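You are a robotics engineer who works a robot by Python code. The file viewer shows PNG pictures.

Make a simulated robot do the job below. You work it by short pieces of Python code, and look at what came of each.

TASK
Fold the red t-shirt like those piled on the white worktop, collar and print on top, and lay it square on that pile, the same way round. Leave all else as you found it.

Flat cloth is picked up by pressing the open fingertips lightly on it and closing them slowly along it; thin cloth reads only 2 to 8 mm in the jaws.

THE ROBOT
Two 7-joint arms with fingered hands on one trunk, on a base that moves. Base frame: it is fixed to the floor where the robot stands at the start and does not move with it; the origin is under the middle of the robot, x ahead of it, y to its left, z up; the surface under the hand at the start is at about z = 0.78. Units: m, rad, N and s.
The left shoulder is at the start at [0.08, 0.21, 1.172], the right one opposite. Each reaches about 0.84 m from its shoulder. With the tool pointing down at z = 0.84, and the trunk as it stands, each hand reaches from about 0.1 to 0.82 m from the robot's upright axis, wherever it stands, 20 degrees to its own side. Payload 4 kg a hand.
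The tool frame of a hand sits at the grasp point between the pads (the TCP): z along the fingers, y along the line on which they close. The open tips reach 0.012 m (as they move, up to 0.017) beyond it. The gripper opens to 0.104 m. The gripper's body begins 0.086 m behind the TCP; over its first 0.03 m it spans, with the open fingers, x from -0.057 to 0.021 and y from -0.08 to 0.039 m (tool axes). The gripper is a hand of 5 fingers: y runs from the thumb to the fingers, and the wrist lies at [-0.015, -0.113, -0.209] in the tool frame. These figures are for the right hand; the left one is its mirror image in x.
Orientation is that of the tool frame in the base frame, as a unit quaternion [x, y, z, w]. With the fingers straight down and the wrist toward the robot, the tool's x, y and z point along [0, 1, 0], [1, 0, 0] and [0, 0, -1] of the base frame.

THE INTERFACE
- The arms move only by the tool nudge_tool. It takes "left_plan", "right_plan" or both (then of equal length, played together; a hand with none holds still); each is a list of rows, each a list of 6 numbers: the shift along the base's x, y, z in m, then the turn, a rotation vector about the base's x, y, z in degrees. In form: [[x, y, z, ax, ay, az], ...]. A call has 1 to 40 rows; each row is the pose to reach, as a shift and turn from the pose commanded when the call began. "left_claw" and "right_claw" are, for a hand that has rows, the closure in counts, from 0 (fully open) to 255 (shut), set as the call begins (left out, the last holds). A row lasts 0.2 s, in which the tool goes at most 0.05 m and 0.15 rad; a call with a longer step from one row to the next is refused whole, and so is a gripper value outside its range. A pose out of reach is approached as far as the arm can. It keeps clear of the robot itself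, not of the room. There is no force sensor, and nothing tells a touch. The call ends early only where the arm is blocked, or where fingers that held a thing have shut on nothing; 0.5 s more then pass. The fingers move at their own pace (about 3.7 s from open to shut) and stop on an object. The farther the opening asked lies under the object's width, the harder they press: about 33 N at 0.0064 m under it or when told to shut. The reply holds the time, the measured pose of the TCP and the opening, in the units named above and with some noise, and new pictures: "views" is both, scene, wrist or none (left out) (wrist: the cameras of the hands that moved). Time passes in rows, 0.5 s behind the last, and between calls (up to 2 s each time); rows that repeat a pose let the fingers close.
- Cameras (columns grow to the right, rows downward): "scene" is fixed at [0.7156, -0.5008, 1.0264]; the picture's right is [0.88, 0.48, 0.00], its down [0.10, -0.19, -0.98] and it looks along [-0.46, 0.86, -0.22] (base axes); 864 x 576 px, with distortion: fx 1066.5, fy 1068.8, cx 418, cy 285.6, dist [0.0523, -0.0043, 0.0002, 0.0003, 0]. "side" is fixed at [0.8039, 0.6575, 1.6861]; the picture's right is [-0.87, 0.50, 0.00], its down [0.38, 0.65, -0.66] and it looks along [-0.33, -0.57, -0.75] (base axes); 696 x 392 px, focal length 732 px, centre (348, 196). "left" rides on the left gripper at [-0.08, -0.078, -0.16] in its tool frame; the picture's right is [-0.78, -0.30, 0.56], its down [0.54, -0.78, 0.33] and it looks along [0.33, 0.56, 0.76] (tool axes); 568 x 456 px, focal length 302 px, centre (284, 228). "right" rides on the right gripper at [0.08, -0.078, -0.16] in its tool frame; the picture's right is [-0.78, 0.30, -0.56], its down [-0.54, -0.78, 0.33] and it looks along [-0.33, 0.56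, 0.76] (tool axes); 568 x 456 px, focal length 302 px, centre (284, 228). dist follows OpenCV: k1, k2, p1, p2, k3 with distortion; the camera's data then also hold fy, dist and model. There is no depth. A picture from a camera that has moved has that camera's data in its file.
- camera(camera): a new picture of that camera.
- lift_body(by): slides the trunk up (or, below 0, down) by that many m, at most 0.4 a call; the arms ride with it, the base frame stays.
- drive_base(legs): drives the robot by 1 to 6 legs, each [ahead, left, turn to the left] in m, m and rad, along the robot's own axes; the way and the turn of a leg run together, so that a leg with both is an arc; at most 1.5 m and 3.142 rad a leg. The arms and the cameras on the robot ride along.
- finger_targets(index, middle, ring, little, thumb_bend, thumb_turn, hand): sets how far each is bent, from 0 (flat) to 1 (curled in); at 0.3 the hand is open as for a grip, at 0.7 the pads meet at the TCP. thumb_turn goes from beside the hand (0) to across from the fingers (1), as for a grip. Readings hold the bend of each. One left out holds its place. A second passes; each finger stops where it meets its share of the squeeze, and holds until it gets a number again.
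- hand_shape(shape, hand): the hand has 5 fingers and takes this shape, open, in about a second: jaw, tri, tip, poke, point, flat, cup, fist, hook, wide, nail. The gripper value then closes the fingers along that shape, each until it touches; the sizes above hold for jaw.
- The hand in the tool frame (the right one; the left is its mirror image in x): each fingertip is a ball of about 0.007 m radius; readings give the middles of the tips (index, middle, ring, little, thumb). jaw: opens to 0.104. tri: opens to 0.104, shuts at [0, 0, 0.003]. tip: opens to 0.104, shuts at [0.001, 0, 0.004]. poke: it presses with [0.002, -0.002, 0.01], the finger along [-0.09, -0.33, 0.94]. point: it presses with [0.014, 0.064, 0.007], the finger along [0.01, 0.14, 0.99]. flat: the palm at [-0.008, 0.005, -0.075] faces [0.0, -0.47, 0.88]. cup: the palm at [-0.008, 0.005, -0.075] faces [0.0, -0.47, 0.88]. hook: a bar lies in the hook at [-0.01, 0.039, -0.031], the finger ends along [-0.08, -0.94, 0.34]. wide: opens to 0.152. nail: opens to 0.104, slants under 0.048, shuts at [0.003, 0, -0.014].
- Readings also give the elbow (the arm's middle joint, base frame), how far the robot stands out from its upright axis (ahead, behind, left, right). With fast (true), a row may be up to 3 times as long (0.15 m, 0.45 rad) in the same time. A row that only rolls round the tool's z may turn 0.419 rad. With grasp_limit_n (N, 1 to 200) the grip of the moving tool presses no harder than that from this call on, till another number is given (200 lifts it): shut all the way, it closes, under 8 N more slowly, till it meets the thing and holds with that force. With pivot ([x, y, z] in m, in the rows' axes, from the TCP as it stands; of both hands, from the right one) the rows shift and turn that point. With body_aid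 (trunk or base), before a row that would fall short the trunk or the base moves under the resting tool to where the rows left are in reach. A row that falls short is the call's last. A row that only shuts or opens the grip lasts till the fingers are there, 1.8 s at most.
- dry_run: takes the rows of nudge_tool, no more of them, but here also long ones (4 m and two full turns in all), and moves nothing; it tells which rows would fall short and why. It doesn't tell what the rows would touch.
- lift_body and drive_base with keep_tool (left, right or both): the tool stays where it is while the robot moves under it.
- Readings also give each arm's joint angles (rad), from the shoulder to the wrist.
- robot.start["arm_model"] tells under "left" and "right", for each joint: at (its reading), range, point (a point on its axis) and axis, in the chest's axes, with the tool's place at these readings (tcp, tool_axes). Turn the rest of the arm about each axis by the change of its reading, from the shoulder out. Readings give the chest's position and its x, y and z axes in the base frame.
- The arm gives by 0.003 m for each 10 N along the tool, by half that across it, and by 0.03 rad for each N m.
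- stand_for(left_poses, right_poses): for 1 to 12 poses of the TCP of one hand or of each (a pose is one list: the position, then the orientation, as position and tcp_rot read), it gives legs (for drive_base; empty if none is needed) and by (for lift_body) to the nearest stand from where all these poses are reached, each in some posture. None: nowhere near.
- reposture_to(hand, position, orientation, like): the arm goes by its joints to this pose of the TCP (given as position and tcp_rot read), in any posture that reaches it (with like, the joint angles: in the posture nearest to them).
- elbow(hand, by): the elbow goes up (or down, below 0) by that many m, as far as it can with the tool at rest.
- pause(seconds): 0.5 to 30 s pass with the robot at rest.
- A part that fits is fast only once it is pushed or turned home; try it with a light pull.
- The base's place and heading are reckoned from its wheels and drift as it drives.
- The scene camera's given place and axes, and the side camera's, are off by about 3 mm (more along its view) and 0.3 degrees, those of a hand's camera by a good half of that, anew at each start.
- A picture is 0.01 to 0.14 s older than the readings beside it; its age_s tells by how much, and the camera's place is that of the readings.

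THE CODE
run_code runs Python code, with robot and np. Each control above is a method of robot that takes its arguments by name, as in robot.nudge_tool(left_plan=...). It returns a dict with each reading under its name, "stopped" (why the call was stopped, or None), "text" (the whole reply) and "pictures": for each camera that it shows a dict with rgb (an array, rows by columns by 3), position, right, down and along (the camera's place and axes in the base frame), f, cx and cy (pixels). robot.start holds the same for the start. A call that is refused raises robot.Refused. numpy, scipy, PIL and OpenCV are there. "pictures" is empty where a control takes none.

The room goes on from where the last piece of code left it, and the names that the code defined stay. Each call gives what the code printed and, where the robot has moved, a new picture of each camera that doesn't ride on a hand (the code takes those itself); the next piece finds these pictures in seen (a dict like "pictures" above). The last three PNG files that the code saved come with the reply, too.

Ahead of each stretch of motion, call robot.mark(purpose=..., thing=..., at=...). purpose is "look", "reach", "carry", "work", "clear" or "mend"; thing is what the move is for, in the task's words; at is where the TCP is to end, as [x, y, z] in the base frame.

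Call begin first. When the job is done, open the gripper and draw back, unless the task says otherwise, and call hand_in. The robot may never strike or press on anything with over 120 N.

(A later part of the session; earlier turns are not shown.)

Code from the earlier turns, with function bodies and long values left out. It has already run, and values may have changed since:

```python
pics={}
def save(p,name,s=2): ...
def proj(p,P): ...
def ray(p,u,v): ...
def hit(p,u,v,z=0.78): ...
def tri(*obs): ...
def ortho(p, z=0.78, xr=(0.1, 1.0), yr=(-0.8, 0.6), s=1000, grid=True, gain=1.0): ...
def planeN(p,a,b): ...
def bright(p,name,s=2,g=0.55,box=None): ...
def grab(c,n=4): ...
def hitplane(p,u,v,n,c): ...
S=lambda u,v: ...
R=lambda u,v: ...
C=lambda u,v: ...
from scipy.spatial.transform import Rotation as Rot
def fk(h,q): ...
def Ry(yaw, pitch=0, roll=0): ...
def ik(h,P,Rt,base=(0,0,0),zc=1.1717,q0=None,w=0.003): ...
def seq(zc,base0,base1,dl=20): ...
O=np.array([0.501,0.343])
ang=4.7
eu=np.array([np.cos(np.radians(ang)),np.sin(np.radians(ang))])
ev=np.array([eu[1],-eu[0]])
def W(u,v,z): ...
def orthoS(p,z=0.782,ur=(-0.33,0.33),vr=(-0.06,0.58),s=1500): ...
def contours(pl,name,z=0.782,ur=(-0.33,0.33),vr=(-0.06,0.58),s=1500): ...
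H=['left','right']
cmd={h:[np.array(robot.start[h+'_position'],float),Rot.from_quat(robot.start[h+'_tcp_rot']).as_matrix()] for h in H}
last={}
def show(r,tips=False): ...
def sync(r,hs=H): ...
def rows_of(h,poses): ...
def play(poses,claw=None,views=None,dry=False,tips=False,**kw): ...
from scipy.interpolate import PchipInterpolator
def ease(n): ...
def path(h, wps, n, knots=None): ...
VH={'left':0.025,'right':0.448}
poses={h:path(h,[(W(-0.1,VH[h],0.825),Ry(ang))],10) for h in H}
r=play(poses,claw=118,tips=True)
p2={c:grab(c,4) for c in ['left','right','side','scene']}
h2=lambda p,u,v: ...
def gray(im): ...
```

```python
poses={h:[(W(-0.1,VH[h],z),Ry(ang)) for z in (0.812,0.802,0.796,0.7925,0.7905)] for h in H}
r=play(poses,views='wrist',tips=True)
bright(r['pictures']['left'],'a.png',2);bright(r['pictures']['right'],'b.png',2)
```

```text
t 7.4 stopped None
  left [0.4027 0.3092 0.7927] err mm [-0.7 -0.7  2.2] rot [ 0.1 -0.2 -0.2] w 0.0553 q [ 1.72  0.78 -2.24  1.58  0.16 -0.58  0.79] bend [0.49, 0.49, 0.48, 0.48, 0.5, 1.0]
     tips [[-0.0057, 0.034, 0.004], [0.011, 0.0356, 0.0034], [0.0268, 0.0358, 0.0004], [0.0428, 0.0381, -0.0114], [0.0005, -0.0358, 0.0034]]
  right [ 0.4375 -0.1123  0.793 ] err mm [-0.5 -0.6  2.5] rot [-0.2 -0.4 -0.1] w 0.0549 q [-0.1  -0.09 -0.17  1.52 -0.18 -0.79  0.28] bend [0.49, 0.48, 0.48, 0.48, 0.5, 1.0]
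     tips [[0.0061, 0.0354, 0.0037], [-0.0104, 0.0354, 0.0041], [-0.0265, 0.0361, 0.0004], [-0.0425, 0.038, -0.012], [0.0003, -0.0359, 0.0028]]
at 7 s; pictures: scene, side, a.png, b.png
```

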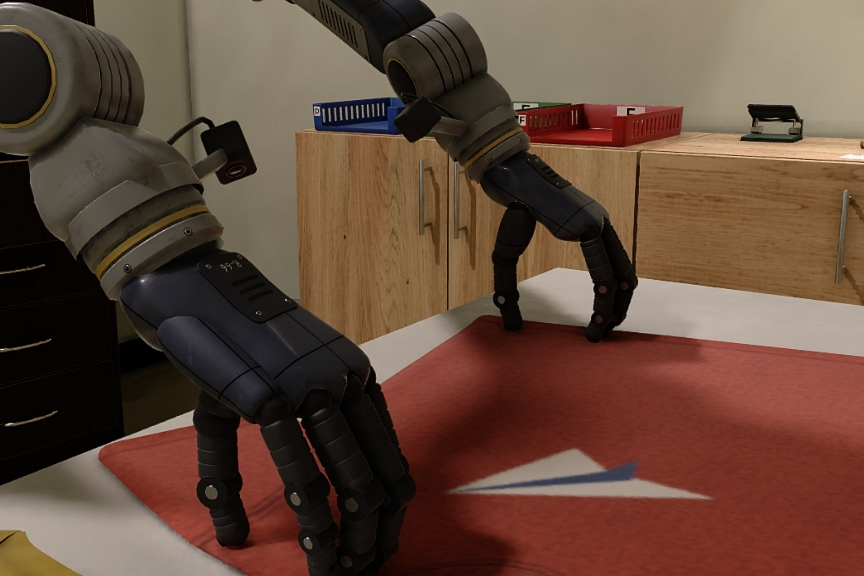

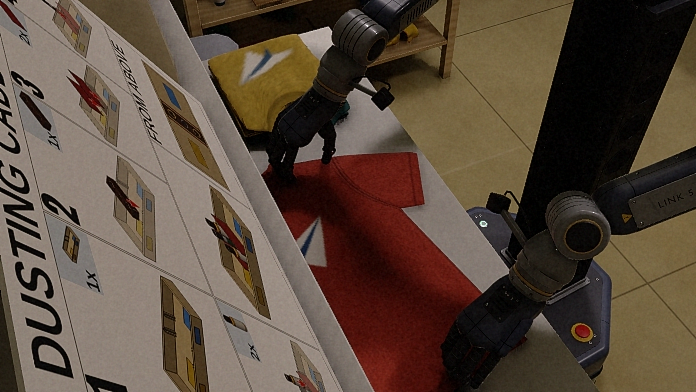

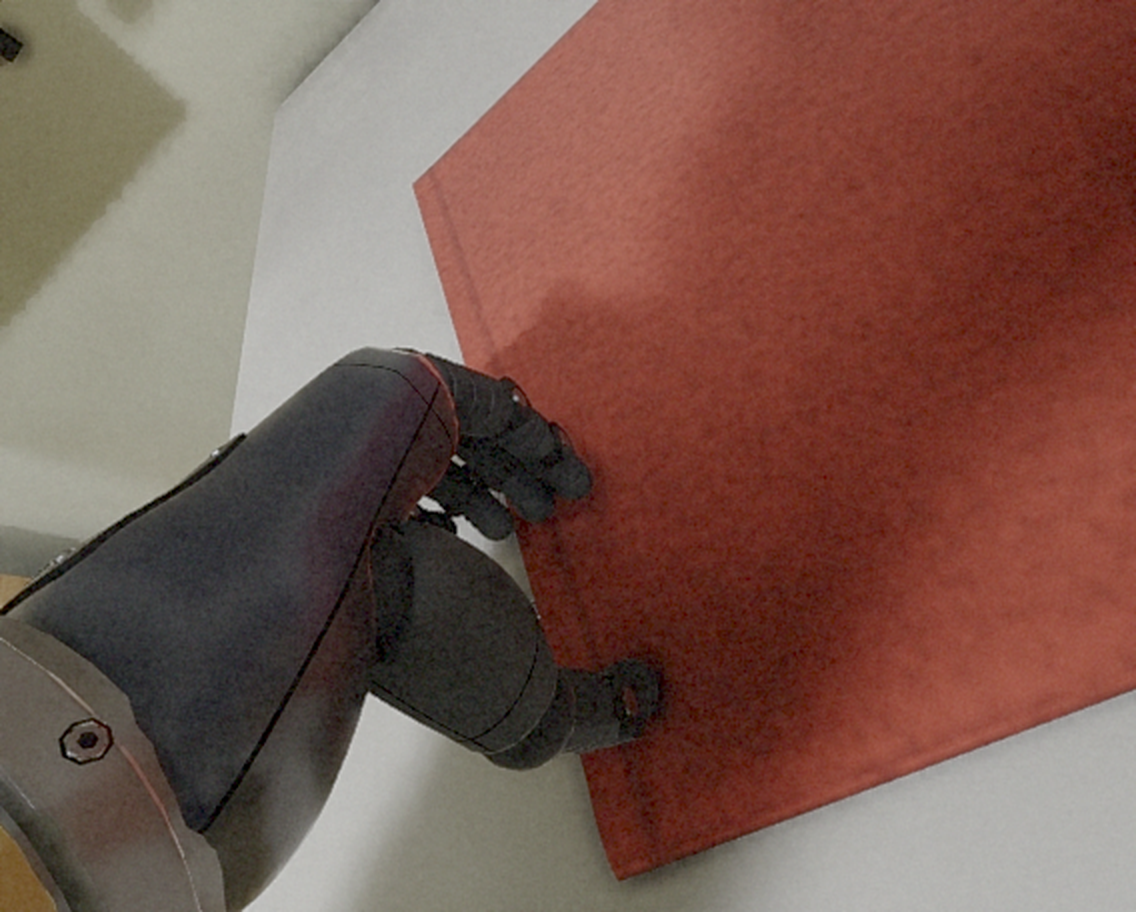

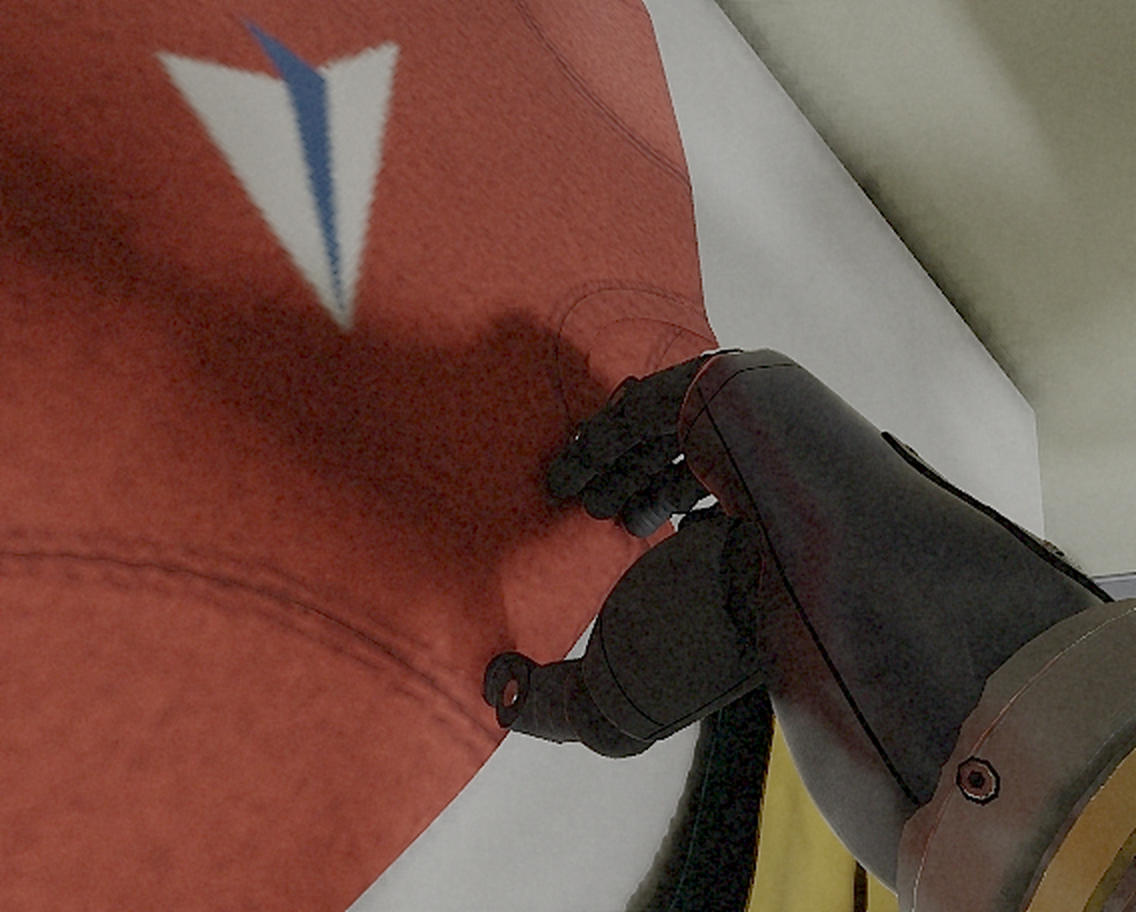

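```python
poses={h:[(W(-0.1,VH[h],0.7905),Ry(ang))]*3 for h in H}
r=play(poses,claw=255,views='wrist',tips=True)
bright(r['pictures']['left'],'a.png',2);bright(r['pictures']['right'],'b.png',2)
```

```text
t 10.9 stopped None
  left [0.4024 0.3085 0.7934] err mm [-1.  -1.4  2.9] rot [ 0.  -0.2 -0.2] w 0.0 q [ 1.72  0.78 -2.24  1.58  0.17 -0.58  0.79] bend [0.68, 0.71, 0.72, 0.71, 0.69, 1.0]
     tips [[-0.007, 0.0044, 0.0049], [0.0085, 0.0035, 0.0038], [0.0282, 0.0005, 0.0002], [0.0433, 0.0019, -0.0128], [0.0001, -0.0101, 0.0025]]
  right [ 0.4374 -0.1123  0.7936] err mm [-0.6 -0.6  3.1] rot [-0.1 -0.2 -0.1] w 0.0 q [-0.1  -0.09 -0.17  1.52 -0.18 -0.8   0.27] bend [0.69, 0.71, 0.72, 0.72, 0.69, 1.0]
     tips [[0.006, 0.0034, 0.0039], [-0.0091, 0.0031, 0.0043], [-0.0276, 0.0005, 0.0016], [-0.043, 0.0023, -0.0124], [-0.0003, -0.0101, 0.0036]]
at 11 s; pictures: scene, side, a.png, b.png
```

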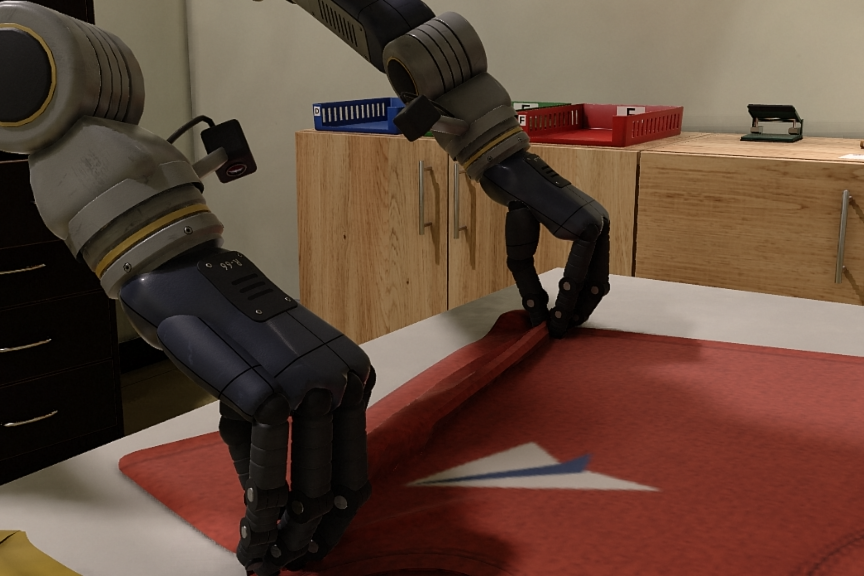

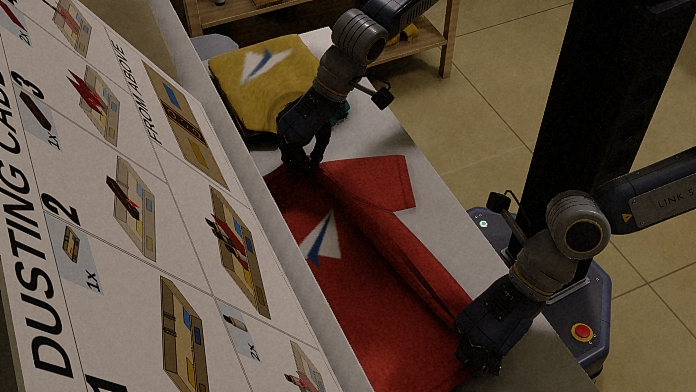

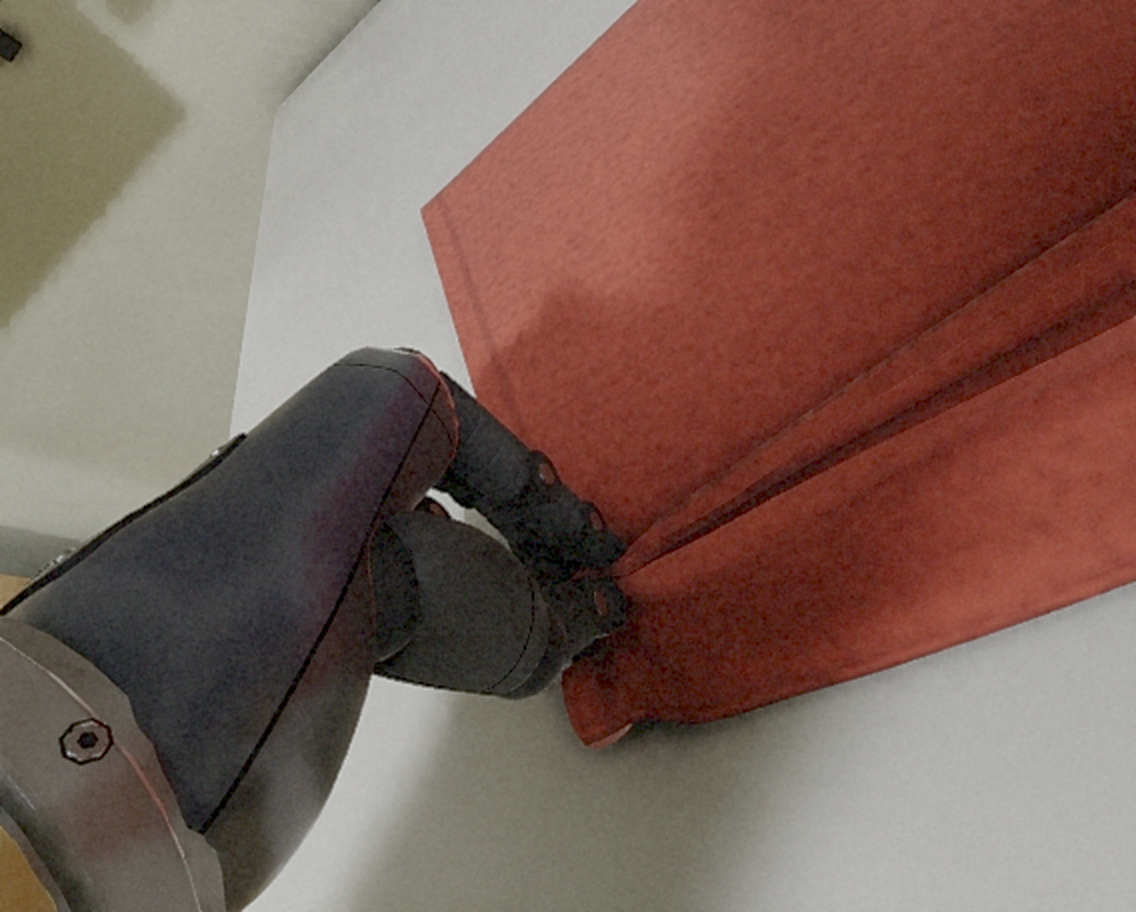

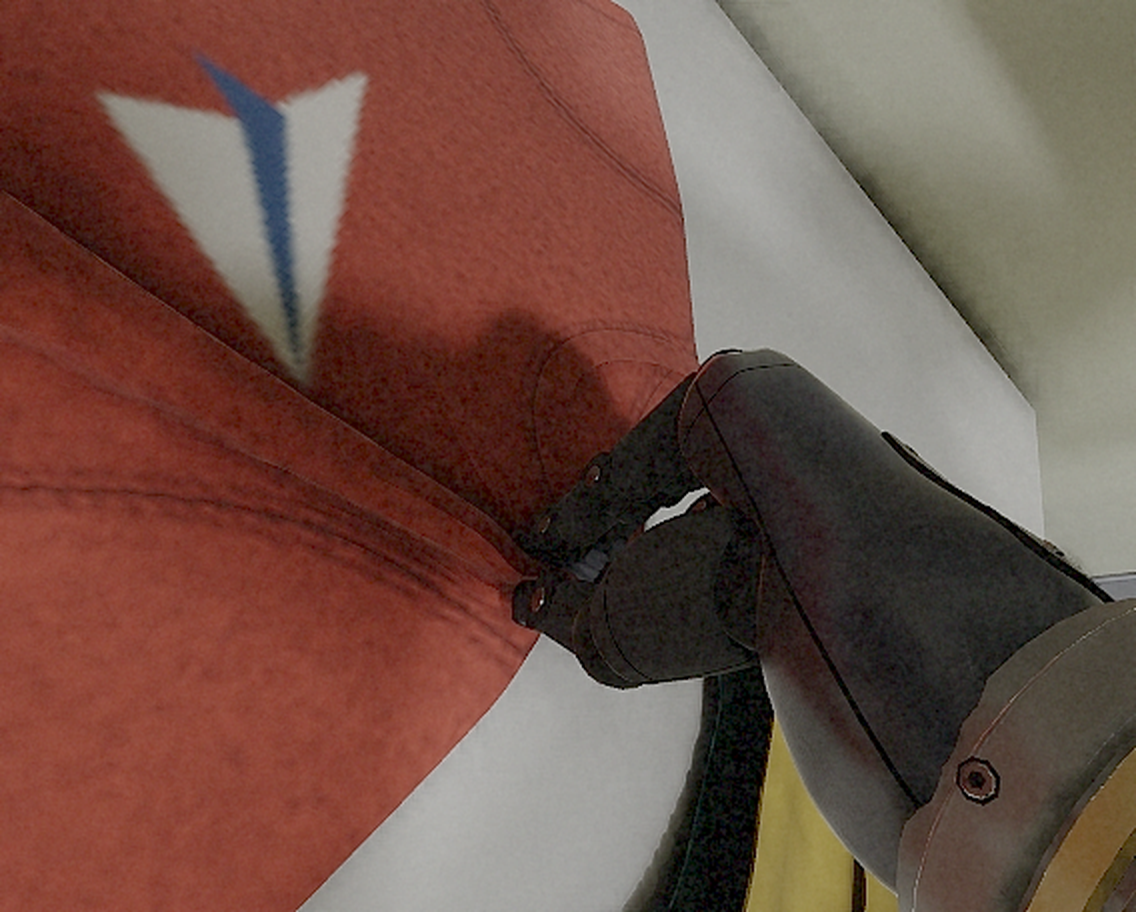

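```python
robot.mark(purpose='work',thing='red t-shirt: fold the near side and sleeve under',at=W(-0.2,0.448,0.80).tolist())
poses={h:path(h,[(W(-0.085,VH[h],0.87),Ry(ang))],6) for h in H}
r=play(poses,views='wrist',tips=True)
bright(r['pictures']['left'],'a.png',2);bright(r['pictures']['right'],'b.png',2)
```

```text
t 12.5 stopped None
  left [0.4177 0.3101 0.8709] err mm [-0.6 -1.   0.9] rot [ 0.   0.  -0.2] w 0.0 q [ 1.65  0.92 -2.12  1.79  0.34 -0.77  0.76] bend [0.68, 0.71, 0.72, 0.71, 0.69, 1.0]
     tips [[-0.007, 0.0044, 0.0049], [0.0085, 0.0035, 0.0038], [0.0282, 0.0005, 0.0002], [0.0433, 0.0019, -0.0128], [0.0001, -0.0101, 0.0025]]
  right [ 0.452  -0.1108  0.8708] err mm [-1.  -0.3  0.8] rot [-0.1 -0.2 -0.1] w 0.0 q [-0.11 -0.02 -0.17  1.72 -0.14 -1.06  0.22] bend [0.69, 0.71, 0.72, 0.72, 0.69, 1.0]
     tips [[0.006, 0.0034, 0.0039], [-0.0091, 0.0031, 0.0043], [-0.0276, 0.0005, 0.0016], [-0.043, 0.0023, -0.0124], [-0.0004, -0.0104, 0.0032]]
at 13 s; pictures: scene, side, a.png, b.png
```

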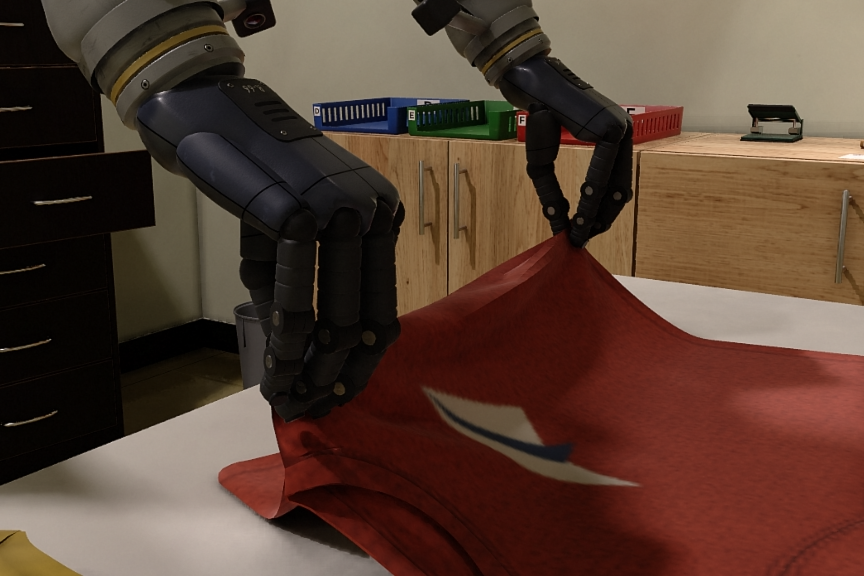

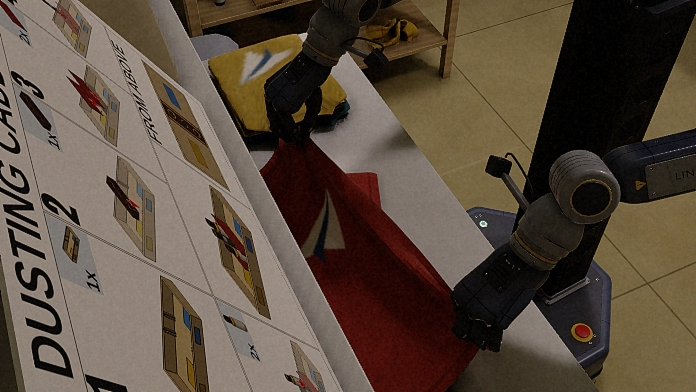

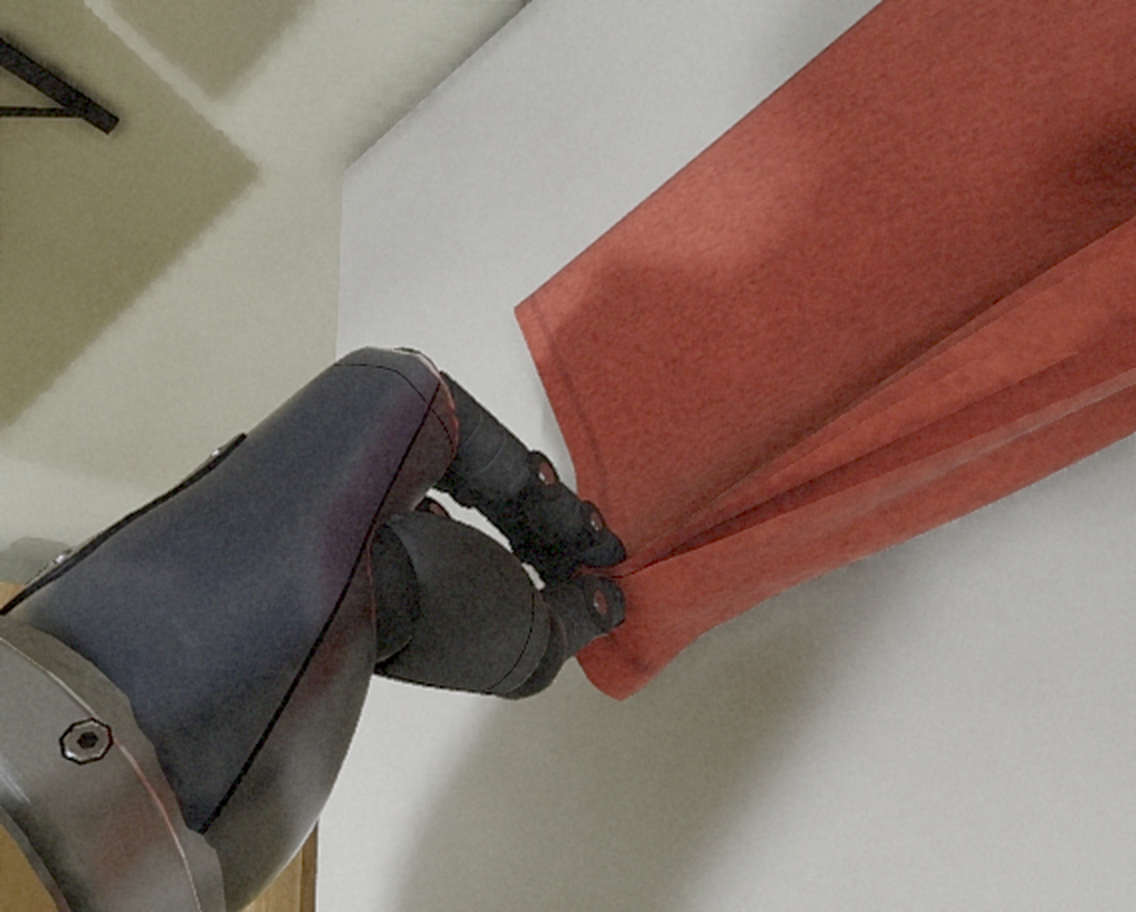

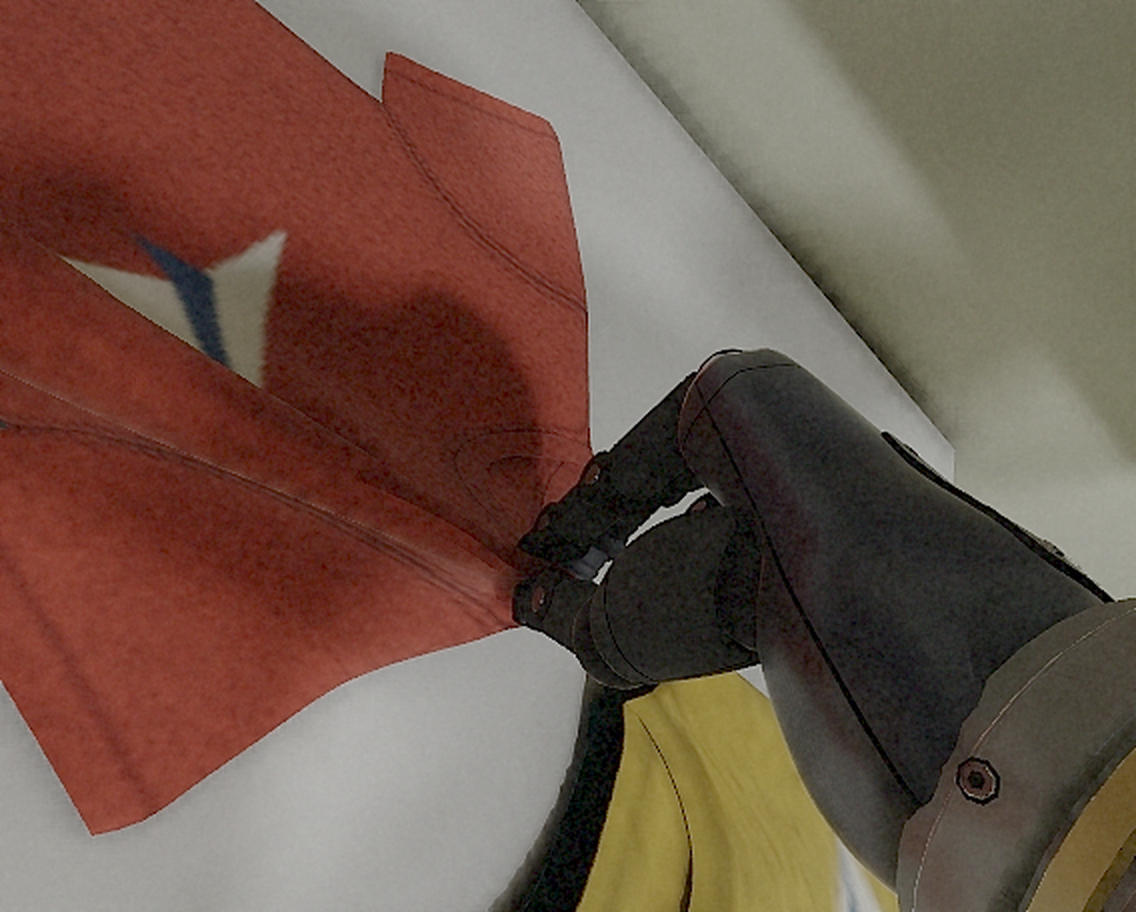

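```python
p3={c:grab(c,4) for c in ['left','right','side','scene']}
bright(p3['scene'],'a.png',3,box=(200,336,600,576),g=0.5)
bright(p3['scene'],'b.png',3,box=(380,180,780,420),g=0.5)
bright(p3['side'],'c.png',4,box=(250,110,530,392),g=0.5)
```

```text
at 13 s; pictures: a.png, b.png, c.png
```

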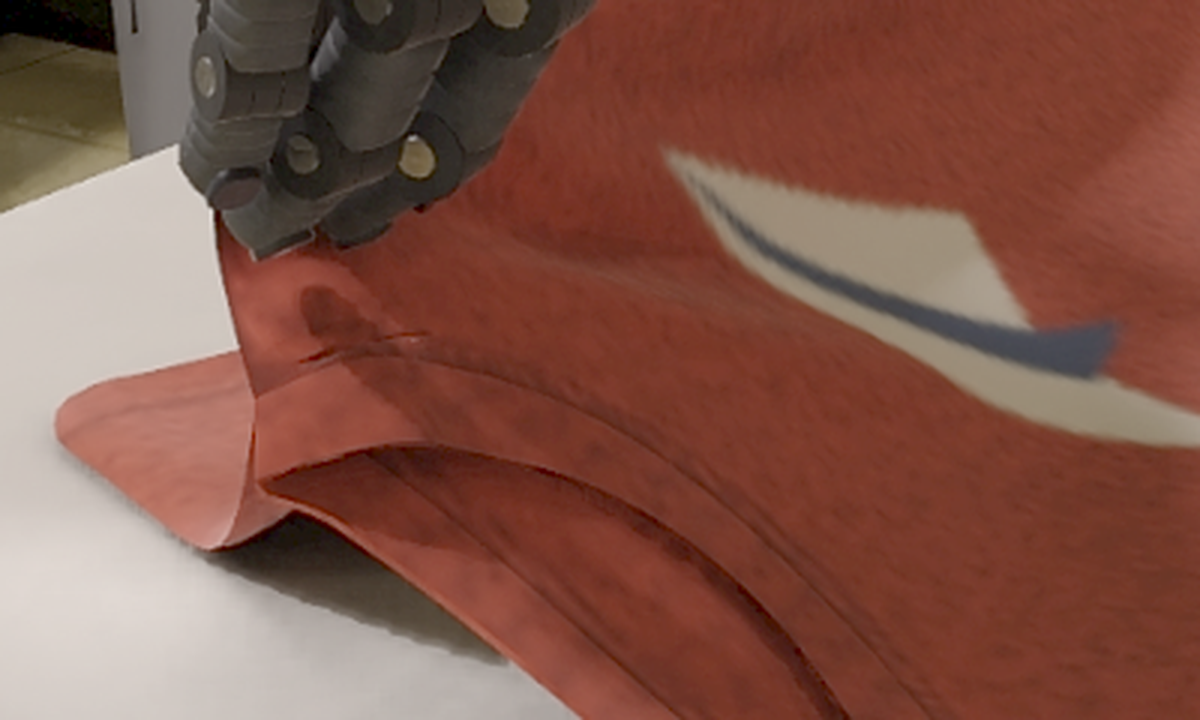

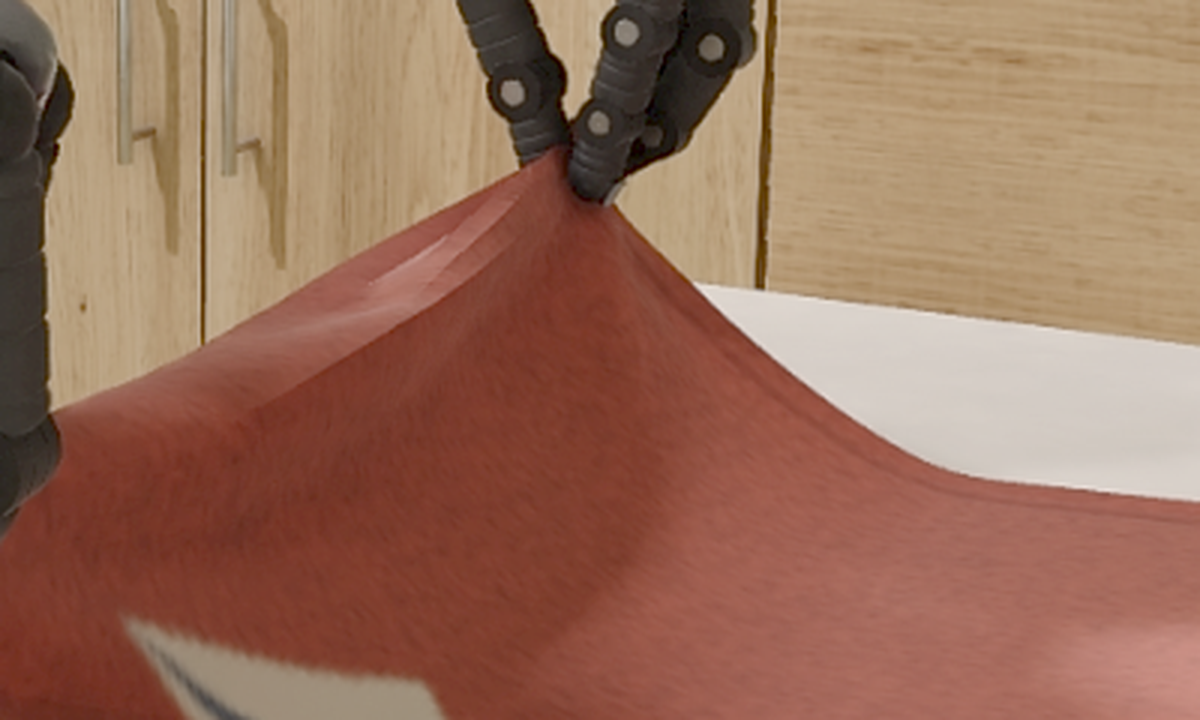

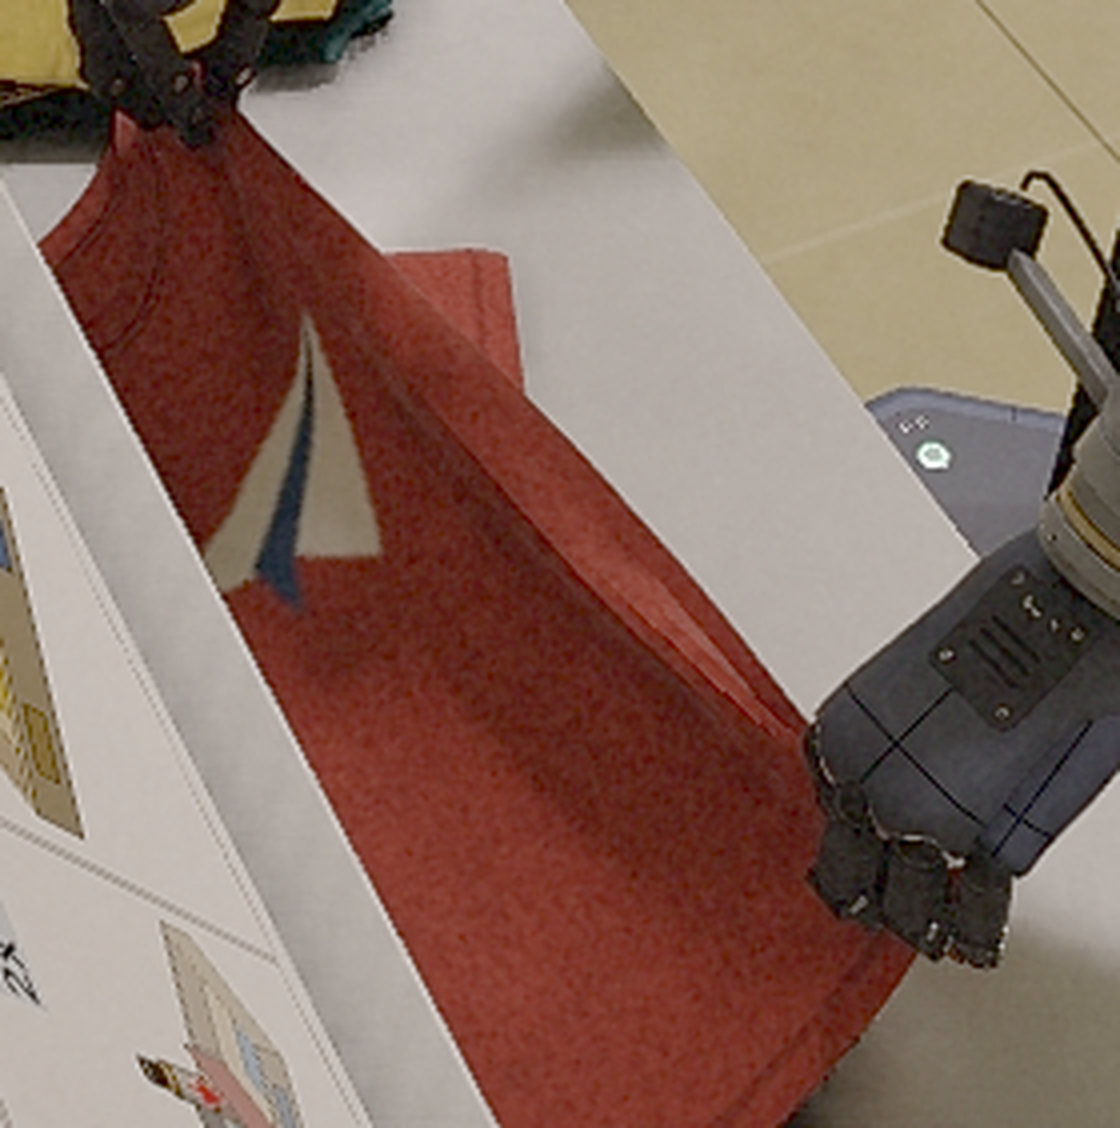

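```python
VT={'left':0.021,'right':0.452}
poses={h:path(h,[(W(-0.035,VT[h],0.98),Ry(ang))],8) for h in H}
r=play(poses,views='wrist')
p3={c:grab(c,3) for c in ['left','right','side','scene']}
bright(p3['left'],'a.png',2);bright(p3['right'],'b.png',2);bright(p3['scene'],'c.png',1.5)
```

```text
t 14.9 stopped None
  left [0.4669 0.3184 0.9811] err mm [-0.9 -0.8  1.1] rot [ 0.   0.  -0.2] w 0.0 q [ 1.44  1.16 -1.8   1.88  0.69 -0.98  0.74] bend [0.68, 0.71, 0.72, 0.71, 0.69, 1.0]
  right [ 0.5022 -0.1109  0.9807] err mm [-1.  -0.6  0.7] rot [-0.1 -0.2 -0.2] w 0.0 q [-0.1   0.28 -0.16  1.8  -0.07 -1.44  0.18] bend [0.69, 0.71, 0.72, 0.72, 0.69, 1.0]
at 16 s; pictures: scene, side, a.png, b.png, c.png
```

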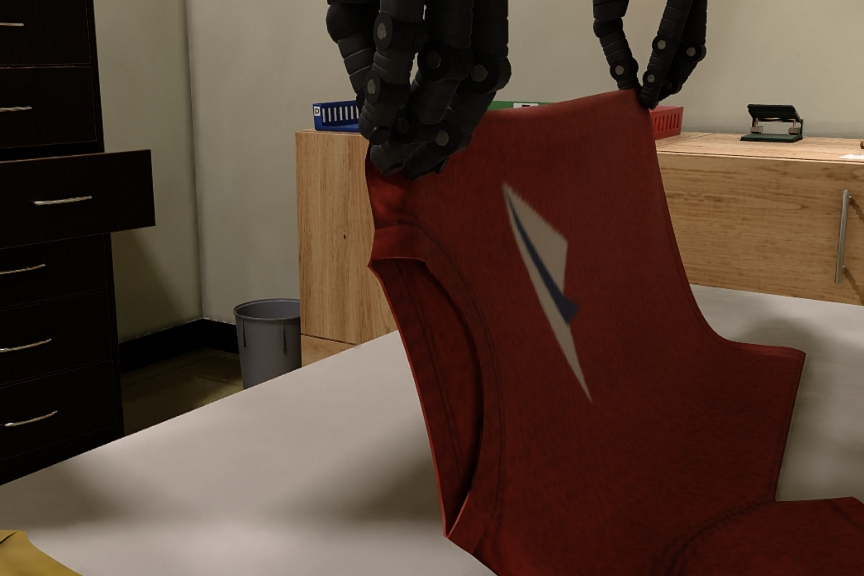

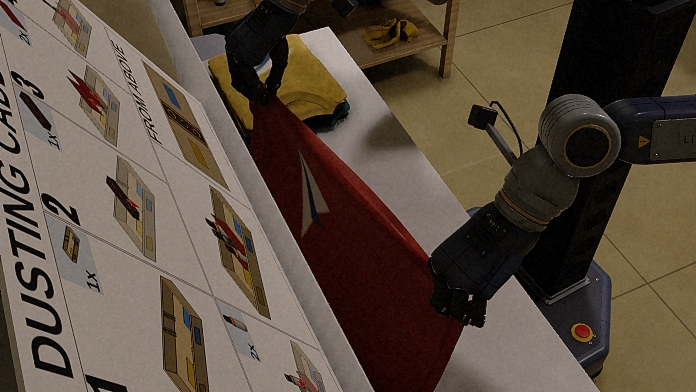

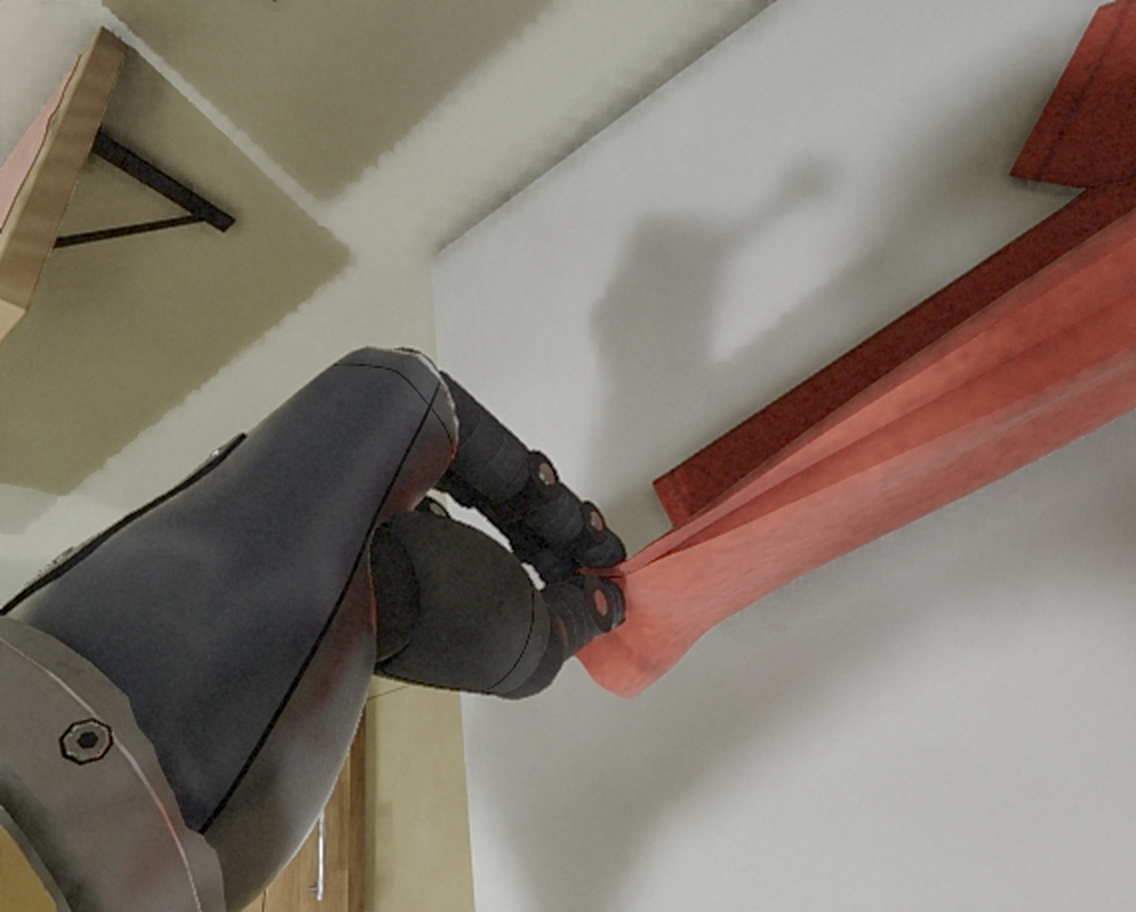

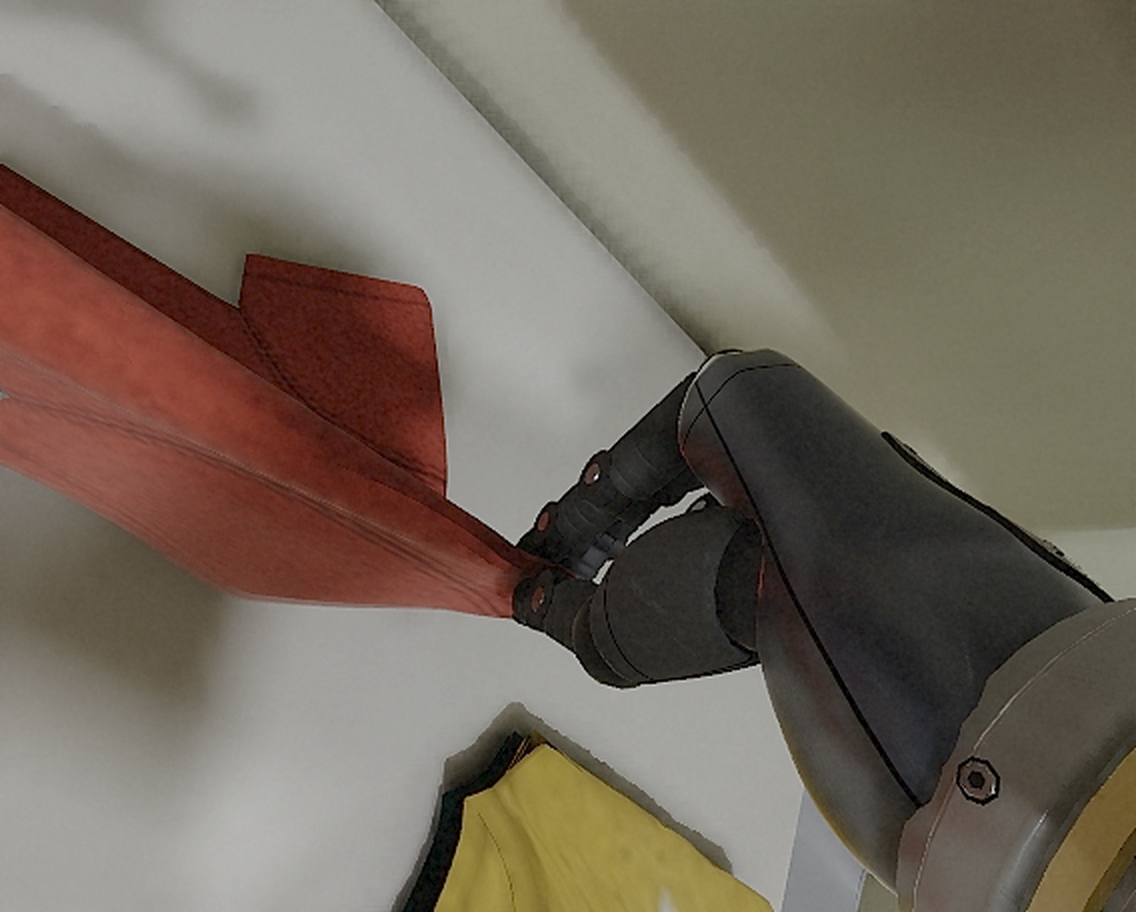

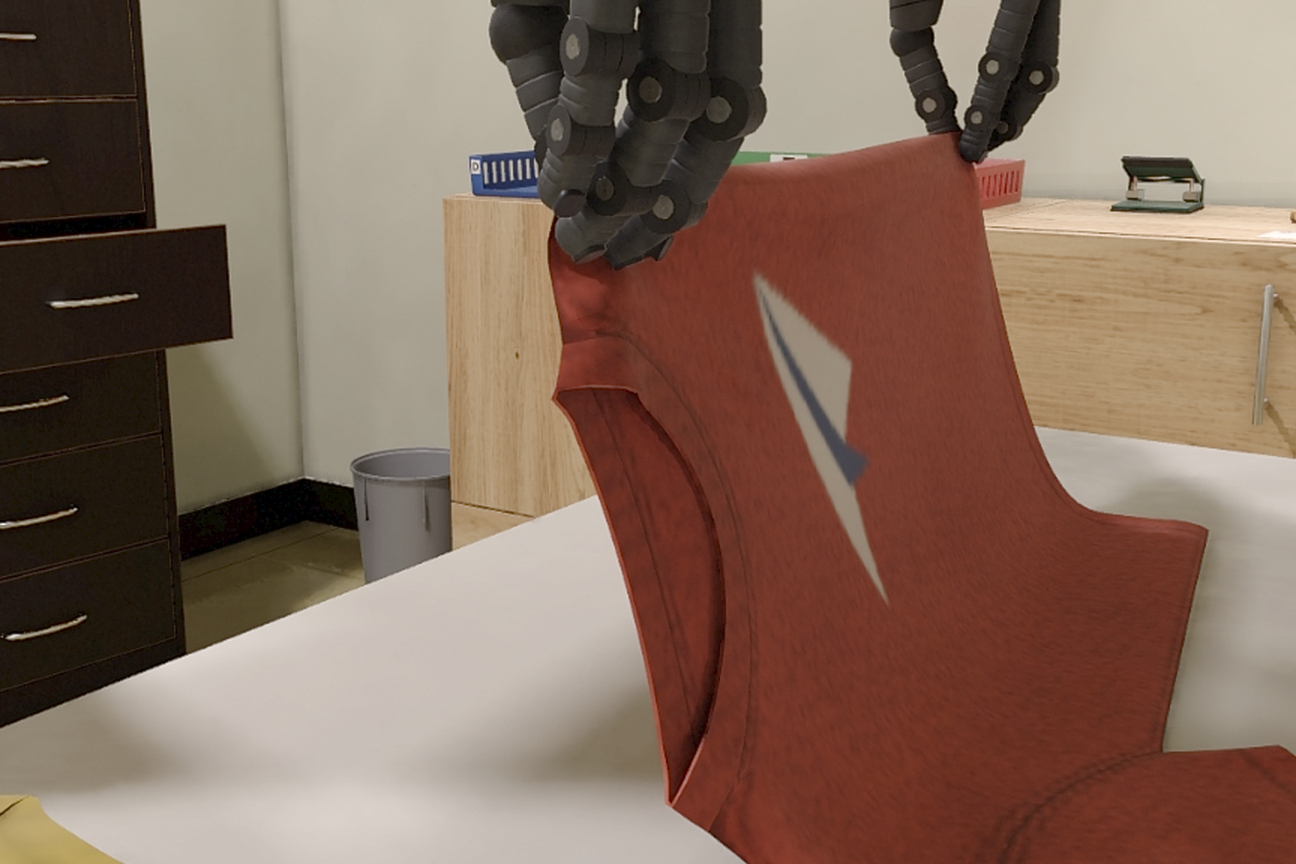

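```python
def toS(P): d=np.asarray(P)[:2]-O; return np.array([d@eu,d@ev,P[2]]).round(4)
for z in (0.79,0.80,0.81,0.82,0.84): print(z,toS(hit(p3['right'],115,297,z)))
print('far sleeve tip',toS(hit(p3['right'],428/2,289/2,0.782)),'far hem',toS(hit(p3['left'],654/2,482/2,0.782)))
print('bracket foot',tri(h2(pics['left'],152,257),h2(p3['left'],226,232),h2(p2['left'],57,88)))
print('shelf back top',tri(h2(pics['left'],8,63),h2(p3['left'],103,27)))
for z in (1.065,1.08): print(hit(p3['left'],12,157,z))
print(hitplane(p3['left'],12,157,[0.087,0.996,0],0.087*0.98+0.996*0.56))
```

```text
0.79 [-0.0486  0.379   0.79  ]
0.8 [-0.0505  0.3788  0.8   ]
0.81 [-0.0523  0.3786  0.81  ]
0.82 [-0.0542  0.3784  0.82  ]
0.84 [-0.0579  0.378   0.84  ]
far sleeve tip [0.2022 0.376  0.782 ] far hem [ 8.71e-02 -2.00e-04  7.82e-01]
bracket foot (array([1.00465709, 0.64228703, 0.93751958]), [0.000640188437716118, 0.001321555203947035, 0.0006864655039773117])
shelf back top (array([0.98966634, 0.53279161, 1.09681986]), [0.00014179037391965382, 0.0001417903739198891])
[0.78598934 0.64377828 1.065     ]
[0.70904007 0.56245536 1.08      ]
[0.72757971 0.58204876 1.076386  ]
at 16 s; pictures: none, as the robot has not moved
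```

```python
poses={'right':path('right',[(W(-0.045,0.452,0.958),Ry(ang)),(W(-0.09,0.452,0.91),Ry(ang)),(W(-0.15,0.452,0.852),Ry(ang))],11,knots=[0,0.15,0.55,1]),
       'left':path('left',[(W(-0.04,0.021,0.958),Ry(ang)),(W(-0.072,0.021,0.91),Ry(ang)),(W(-0.12,0.021,0.852),Ry(ang))],11,knots=[0,0.15,0.55,1])}
r=play(poses)
p3={c:grab(c,3) for c in ['left','right','side','scene']}
bright(p3['left'],'a.png',2);bright(p3['right'],'b.png',2);bright(p3['scene'],'c.png',1.5)
```

```text
t 18.3 stopped None
  left [0.3817 0.3108 0.8528] err mm [-1.4 -1.4  0.8] rot [ 0.  -0.2 -0.2] w 0.0 q [ 1.74  0.97 -2.28  1.82  0.21 -0.68  0.9 ] bend [0.68, 0.71, 0.72, 0.71, 0.69, 1.0]
  right [ 0.3876 -0.1204  0.853 ] err mm [-0.9 -0.6  1. ] rot [-0.1 -0.2 -0.1] w 0.0 q [-0.11 -0.26 -0.17  1.84 -0.18 -0.95  0.23] bend [0.69, 0.71, 0.72, 0.72, 0.69, 1.0]
at 19 s; pictures: scene, side, a.png, b.png, c.png
```

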